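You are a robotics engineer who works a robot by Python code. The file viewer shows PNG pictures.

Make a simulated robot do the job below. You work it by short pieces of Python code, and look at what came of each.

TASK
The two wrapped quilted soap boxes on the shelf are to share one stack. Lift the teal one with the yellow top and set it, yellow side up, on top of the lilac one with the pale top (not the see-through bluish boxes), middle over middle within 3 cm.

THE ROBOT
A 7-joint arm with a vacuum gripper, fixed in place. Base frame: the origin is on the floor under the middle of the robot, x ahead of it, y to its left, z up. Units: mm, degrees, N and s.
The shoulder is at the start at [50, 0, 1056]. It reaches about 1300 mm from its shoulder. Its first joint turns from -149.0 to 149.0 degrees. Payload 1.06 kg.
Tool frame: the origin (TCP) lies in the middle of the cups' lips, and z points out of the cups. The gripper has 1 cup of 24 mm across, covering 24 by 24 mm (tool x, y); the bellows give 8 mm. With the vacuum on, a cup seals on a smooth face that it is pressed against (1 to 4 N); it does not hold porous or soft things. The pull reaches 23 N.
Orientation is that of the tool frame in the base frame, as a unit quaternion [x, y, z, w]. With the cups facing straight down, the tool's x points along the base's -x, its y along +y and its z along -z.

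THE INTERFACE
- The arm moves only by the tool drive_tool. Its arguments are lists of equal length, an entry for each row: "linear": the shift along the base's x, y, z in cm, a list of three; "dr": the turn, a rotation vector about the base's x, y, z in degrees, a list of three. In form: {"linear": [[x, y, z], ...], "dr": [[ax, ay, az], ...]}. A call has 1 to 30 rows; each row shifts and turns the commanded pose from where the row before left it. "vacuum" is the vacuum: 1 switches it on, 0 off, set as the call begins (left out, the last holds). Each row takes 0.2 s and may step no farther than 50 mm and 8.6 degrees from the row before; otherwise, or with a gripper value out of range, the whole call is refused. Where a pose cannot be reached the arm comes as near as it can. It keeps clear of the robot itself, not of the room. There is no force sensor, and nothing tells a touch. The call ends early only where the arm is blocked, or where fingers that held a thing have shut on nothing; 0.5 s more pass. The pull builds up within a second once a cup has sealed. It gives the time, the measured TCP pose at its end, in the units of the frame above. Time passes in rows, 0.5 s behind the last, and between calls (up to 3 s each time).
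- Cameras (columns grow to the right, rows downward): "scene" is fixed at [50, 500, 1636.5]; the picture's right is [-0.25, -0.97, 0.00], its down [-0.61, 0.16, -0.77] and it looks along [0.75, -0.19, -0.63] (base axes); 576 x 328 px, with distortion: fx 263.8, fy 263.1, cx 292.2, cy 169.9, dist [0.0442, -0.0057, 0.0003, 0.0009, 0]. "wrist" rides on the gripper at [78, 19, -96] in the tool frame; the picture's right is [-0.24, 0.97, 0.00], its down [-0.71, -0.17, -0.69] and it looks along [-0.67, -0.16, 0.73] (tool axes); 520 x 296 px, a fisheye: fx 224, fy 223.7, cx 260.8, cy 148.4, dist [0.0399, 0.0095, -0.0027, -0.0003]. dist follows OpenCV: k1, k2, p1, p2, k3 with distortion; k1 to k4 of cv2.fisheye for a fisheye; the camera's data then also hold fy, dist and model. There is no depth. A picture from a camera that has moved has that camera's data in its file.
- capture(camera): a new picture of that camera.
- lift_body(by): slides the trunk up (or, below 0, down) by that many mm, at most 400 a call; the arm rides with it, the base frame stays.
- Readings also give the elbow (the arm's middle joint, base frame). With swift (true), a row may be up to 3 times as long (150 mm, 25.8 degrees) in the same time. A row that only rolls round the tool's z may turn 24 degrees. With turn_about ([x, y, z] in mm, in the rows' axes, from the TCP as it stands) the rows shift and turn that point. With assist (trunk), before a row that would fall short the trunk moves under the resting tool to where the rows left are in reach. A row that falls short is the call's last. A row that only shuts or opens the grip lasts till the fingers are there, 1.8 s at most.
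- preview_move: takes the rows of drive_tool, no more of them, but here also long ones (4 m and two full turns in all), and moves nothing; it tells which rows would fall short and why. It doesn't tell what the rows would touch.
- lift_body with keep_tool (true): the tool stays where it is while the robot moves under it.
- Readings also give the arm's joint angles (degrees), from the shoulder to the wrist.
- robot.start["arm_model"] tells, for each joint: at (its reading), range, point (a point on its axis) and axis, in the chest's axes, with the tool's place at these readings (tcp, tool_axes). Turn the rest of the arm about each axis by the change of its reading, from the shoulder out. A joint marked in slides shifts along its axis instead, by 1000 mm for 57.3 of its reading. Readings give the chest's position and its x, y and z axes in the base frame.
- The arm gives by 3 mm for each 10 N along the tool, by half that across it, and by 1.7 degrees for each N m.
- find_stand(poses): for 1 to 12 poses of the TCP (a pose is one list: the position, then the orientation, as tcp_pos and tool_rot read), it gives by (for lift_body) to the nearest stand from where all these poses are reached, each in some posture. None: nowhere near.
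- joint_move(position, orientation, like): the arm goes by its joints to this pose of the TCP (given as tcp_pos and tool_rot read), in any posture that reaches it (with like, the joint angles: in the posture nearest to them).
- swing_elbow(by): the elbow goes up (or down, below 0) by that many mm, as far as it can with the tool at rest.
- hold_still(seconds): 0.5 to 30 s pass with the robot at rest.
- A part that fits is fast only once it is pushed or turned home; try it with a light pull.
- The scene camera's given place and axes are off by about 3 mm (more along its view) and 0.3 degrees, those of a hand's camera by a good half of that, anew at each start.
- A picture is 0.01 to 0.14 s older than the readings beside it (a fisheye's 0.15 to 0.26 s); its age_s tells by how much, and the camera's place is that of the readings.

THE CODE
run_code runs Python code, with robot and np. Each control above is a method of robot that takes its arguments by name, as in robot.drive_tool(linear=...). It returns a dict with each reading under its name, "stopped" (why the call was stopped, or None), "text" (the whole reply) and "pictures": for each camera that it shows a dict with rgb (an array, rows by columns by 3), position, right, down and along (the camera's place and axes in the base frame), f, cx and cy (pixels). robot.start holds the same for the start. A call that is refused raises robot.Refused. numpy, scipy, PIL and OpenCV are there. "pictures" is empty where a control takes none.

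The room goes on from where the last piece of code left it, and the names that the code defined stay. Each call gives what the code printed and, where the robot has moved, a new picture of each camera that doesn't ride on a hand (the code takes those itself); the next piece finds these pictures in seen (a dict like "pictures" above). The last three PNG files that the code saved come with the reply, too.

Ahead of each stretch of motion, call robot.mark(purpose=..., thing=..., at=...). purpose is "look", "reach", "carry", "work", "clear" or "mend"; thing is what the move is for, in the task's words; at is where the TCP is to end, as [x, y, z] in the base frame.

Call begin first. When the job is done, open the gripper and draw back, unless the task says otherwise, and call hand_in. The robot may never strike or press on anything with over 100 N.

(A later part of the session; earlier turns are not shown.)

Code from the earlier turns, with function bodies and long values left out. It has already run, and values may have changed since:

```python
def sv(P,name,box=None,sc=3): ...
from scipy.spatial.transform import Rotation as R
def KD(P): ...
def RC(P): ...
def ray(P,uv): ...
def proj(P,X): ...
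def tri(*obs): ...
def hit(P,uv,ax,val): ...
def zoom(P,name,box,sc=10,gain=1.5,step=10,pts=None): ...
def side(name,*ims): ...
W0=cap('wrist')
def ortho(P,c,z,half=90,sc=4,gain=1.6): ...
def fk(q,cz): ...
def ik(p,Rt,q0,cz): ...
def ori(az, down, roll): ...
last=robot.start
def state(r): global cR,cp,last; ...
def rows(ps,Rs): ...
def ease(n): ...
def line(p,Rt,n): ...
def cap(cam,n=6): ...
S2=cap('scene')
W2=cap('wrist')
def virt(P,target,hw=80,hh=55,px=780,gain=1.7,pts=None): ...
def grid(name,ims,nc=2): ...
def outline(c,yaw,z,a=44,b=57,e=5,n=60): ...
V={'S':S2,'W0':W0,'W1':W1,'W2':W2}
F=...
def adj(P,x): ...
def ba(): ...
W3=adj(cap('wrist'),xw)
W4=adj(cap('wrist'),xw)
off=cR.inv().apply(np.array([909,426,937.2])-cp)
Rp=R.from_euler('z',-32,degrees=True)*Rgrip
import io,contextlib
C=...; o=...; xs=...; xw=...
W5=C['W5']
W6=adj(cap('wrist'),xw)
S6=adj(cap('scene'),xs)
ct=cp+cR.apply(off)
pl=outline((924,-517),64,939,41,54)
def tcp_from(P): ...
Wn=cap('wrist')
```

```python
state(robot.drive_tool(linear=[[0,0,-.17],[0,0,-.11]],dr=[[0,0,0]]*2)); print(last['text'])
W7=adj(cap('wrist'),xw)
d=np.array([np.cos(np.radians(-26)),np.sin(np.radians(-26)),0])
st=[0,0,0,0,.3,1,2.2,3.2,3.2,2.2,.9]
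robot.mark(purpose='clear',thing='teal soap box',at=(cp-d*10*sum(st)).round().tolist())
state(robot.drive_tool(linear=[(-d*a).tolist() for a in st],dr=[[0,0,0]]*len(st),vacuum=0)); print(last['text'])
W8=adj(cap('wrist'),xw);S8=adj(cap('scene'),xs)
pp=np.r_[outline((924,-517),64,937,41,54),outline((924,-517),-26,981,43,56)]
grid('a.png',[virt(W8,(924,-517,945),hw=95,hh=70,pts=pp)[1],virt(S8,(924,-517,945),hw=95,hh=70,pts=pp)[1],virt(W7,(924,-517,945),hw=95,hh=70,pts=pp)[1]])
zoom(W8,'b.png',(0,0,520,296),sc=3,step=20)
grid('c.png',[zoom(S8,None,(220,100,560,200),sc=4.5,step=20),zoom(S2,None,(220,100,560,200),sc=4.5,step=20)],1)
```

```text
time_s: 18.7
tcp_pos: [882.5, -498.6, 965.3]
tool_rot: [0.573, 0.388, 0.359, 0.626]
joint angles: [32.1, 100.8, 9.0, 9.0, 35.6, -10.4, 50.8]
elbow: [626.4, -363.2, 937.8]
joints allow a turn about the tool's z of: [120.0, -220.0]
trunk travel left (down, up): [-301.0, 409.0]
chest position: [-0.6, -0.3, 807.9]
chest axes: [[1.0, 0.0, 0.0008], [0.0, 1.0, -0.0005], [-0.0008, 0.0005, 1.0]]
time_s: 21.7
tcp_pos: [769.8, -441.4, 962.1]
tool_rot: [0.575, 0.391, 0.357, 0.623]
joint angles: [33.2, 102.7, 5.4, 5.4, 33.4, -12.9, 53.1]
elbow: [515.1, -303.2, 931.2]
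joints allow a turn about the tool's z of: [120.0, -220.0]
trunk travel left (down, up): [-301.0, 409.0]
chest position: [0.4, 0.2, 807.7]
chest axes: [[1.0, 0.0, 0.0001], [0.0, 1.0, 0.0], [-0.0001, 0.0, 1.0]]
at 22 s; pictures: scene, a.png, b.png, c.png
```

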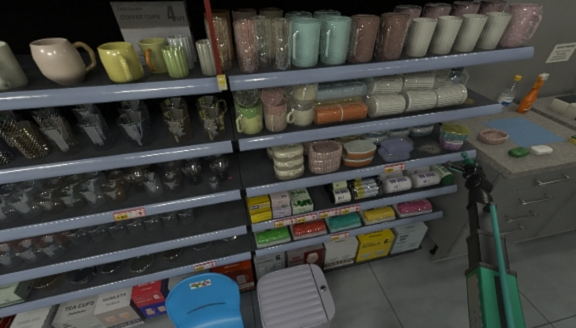

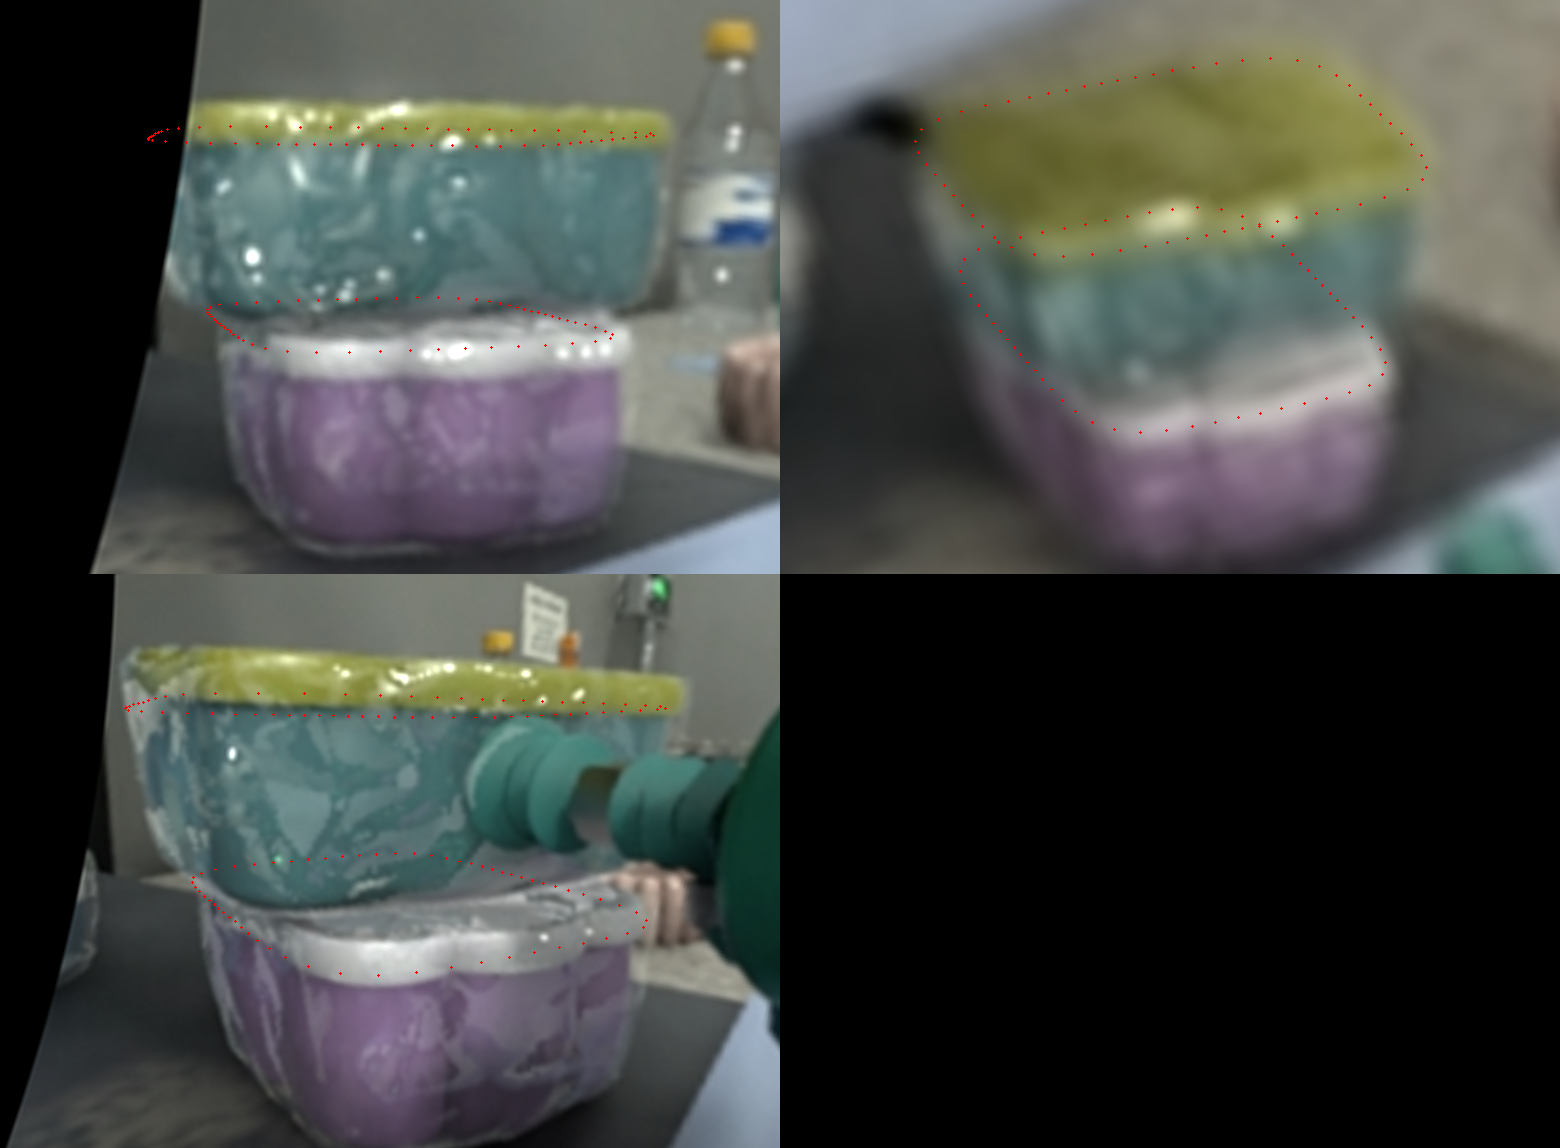

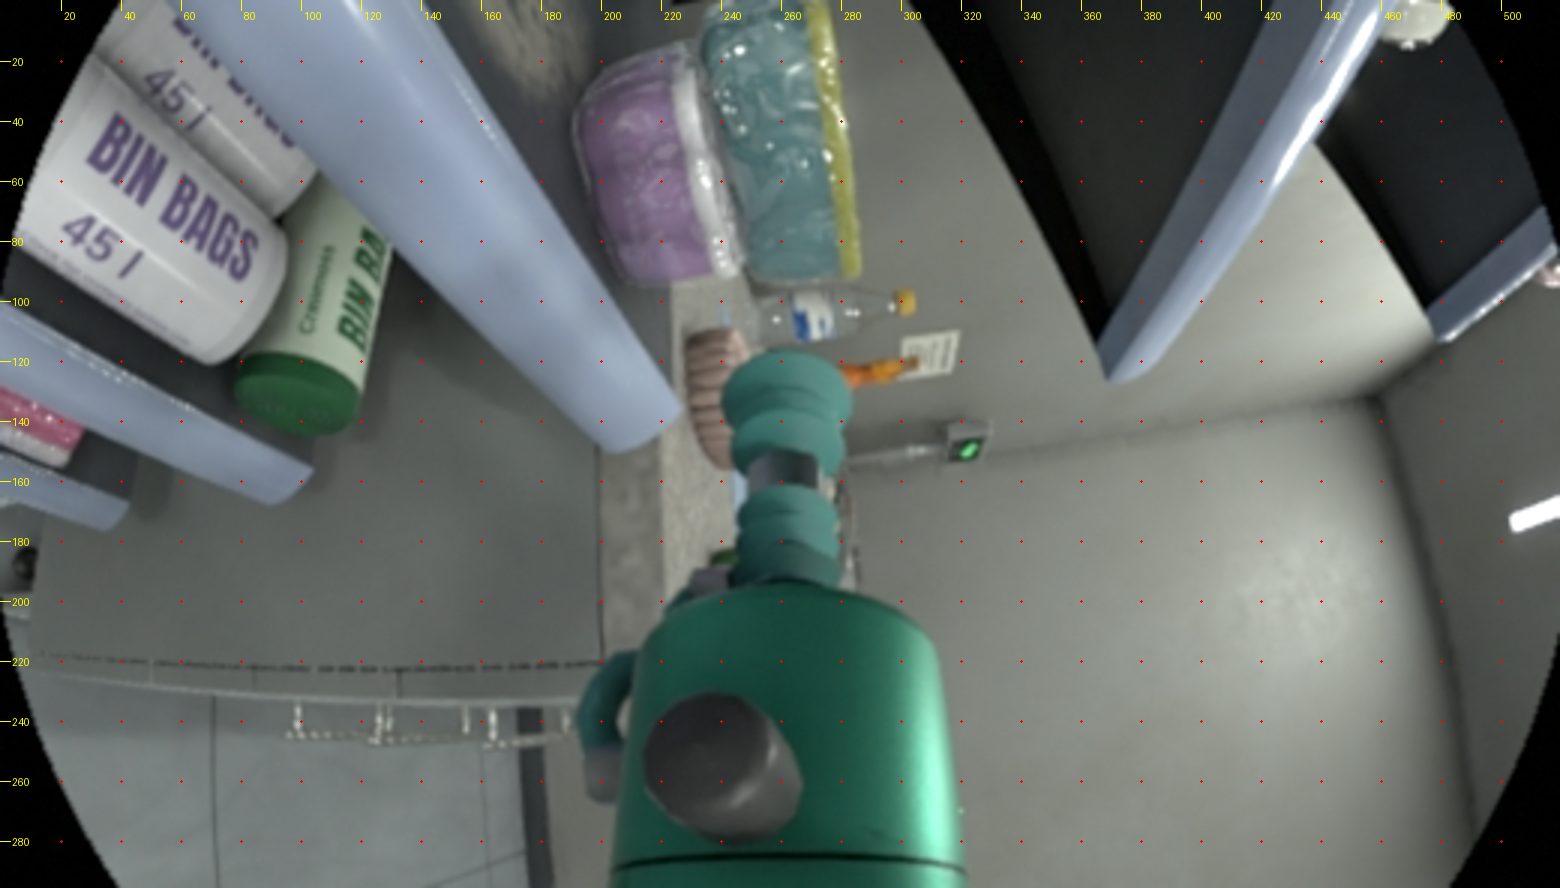

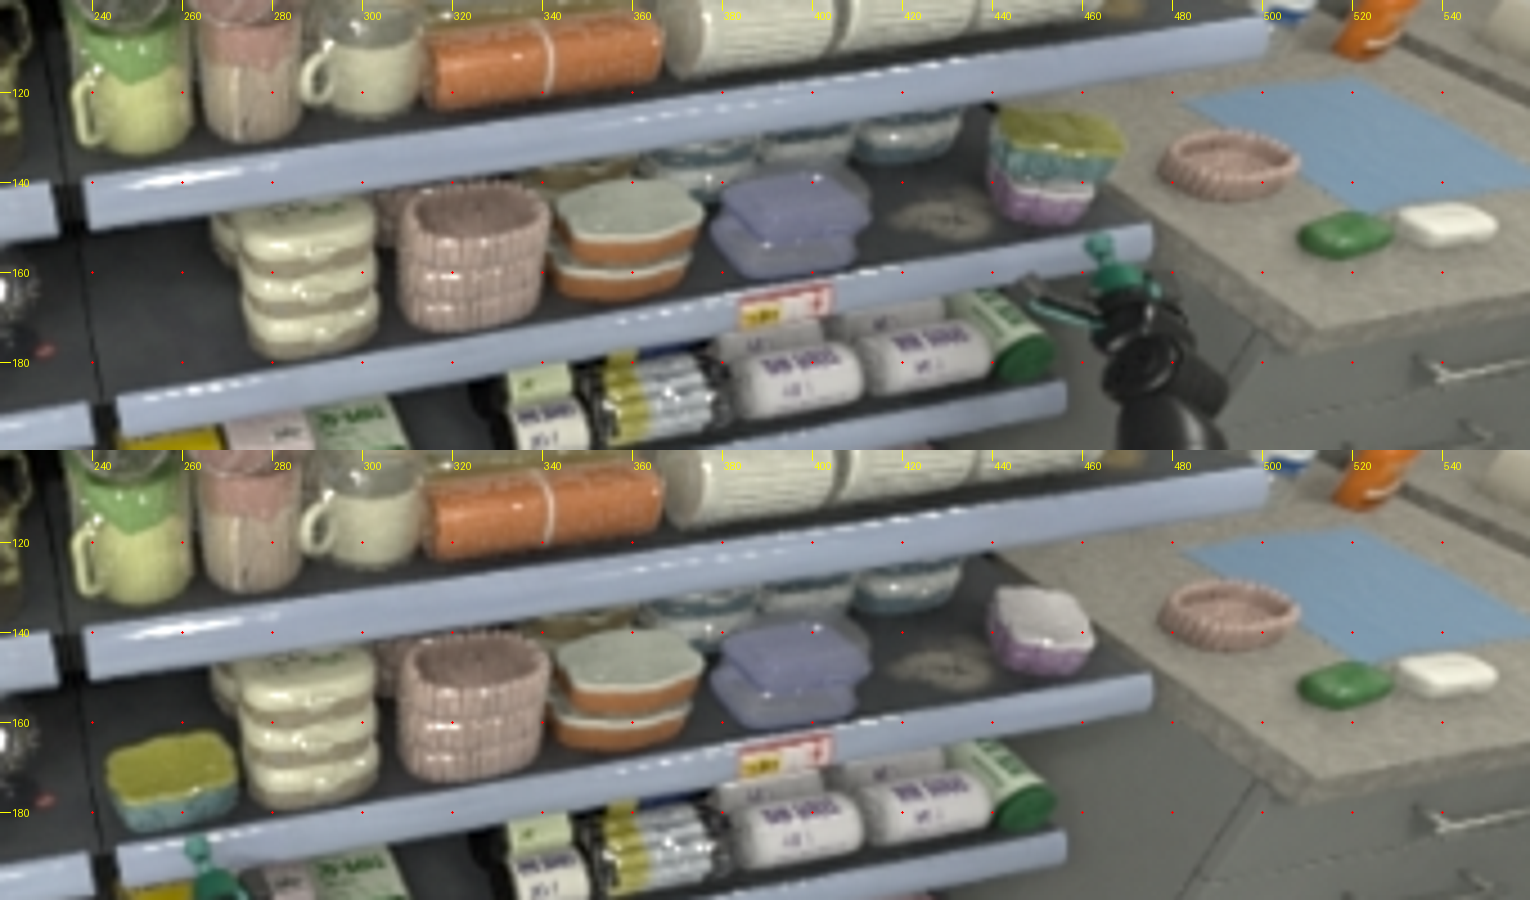

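Request:
hand_in()

```text
Handed in.
```

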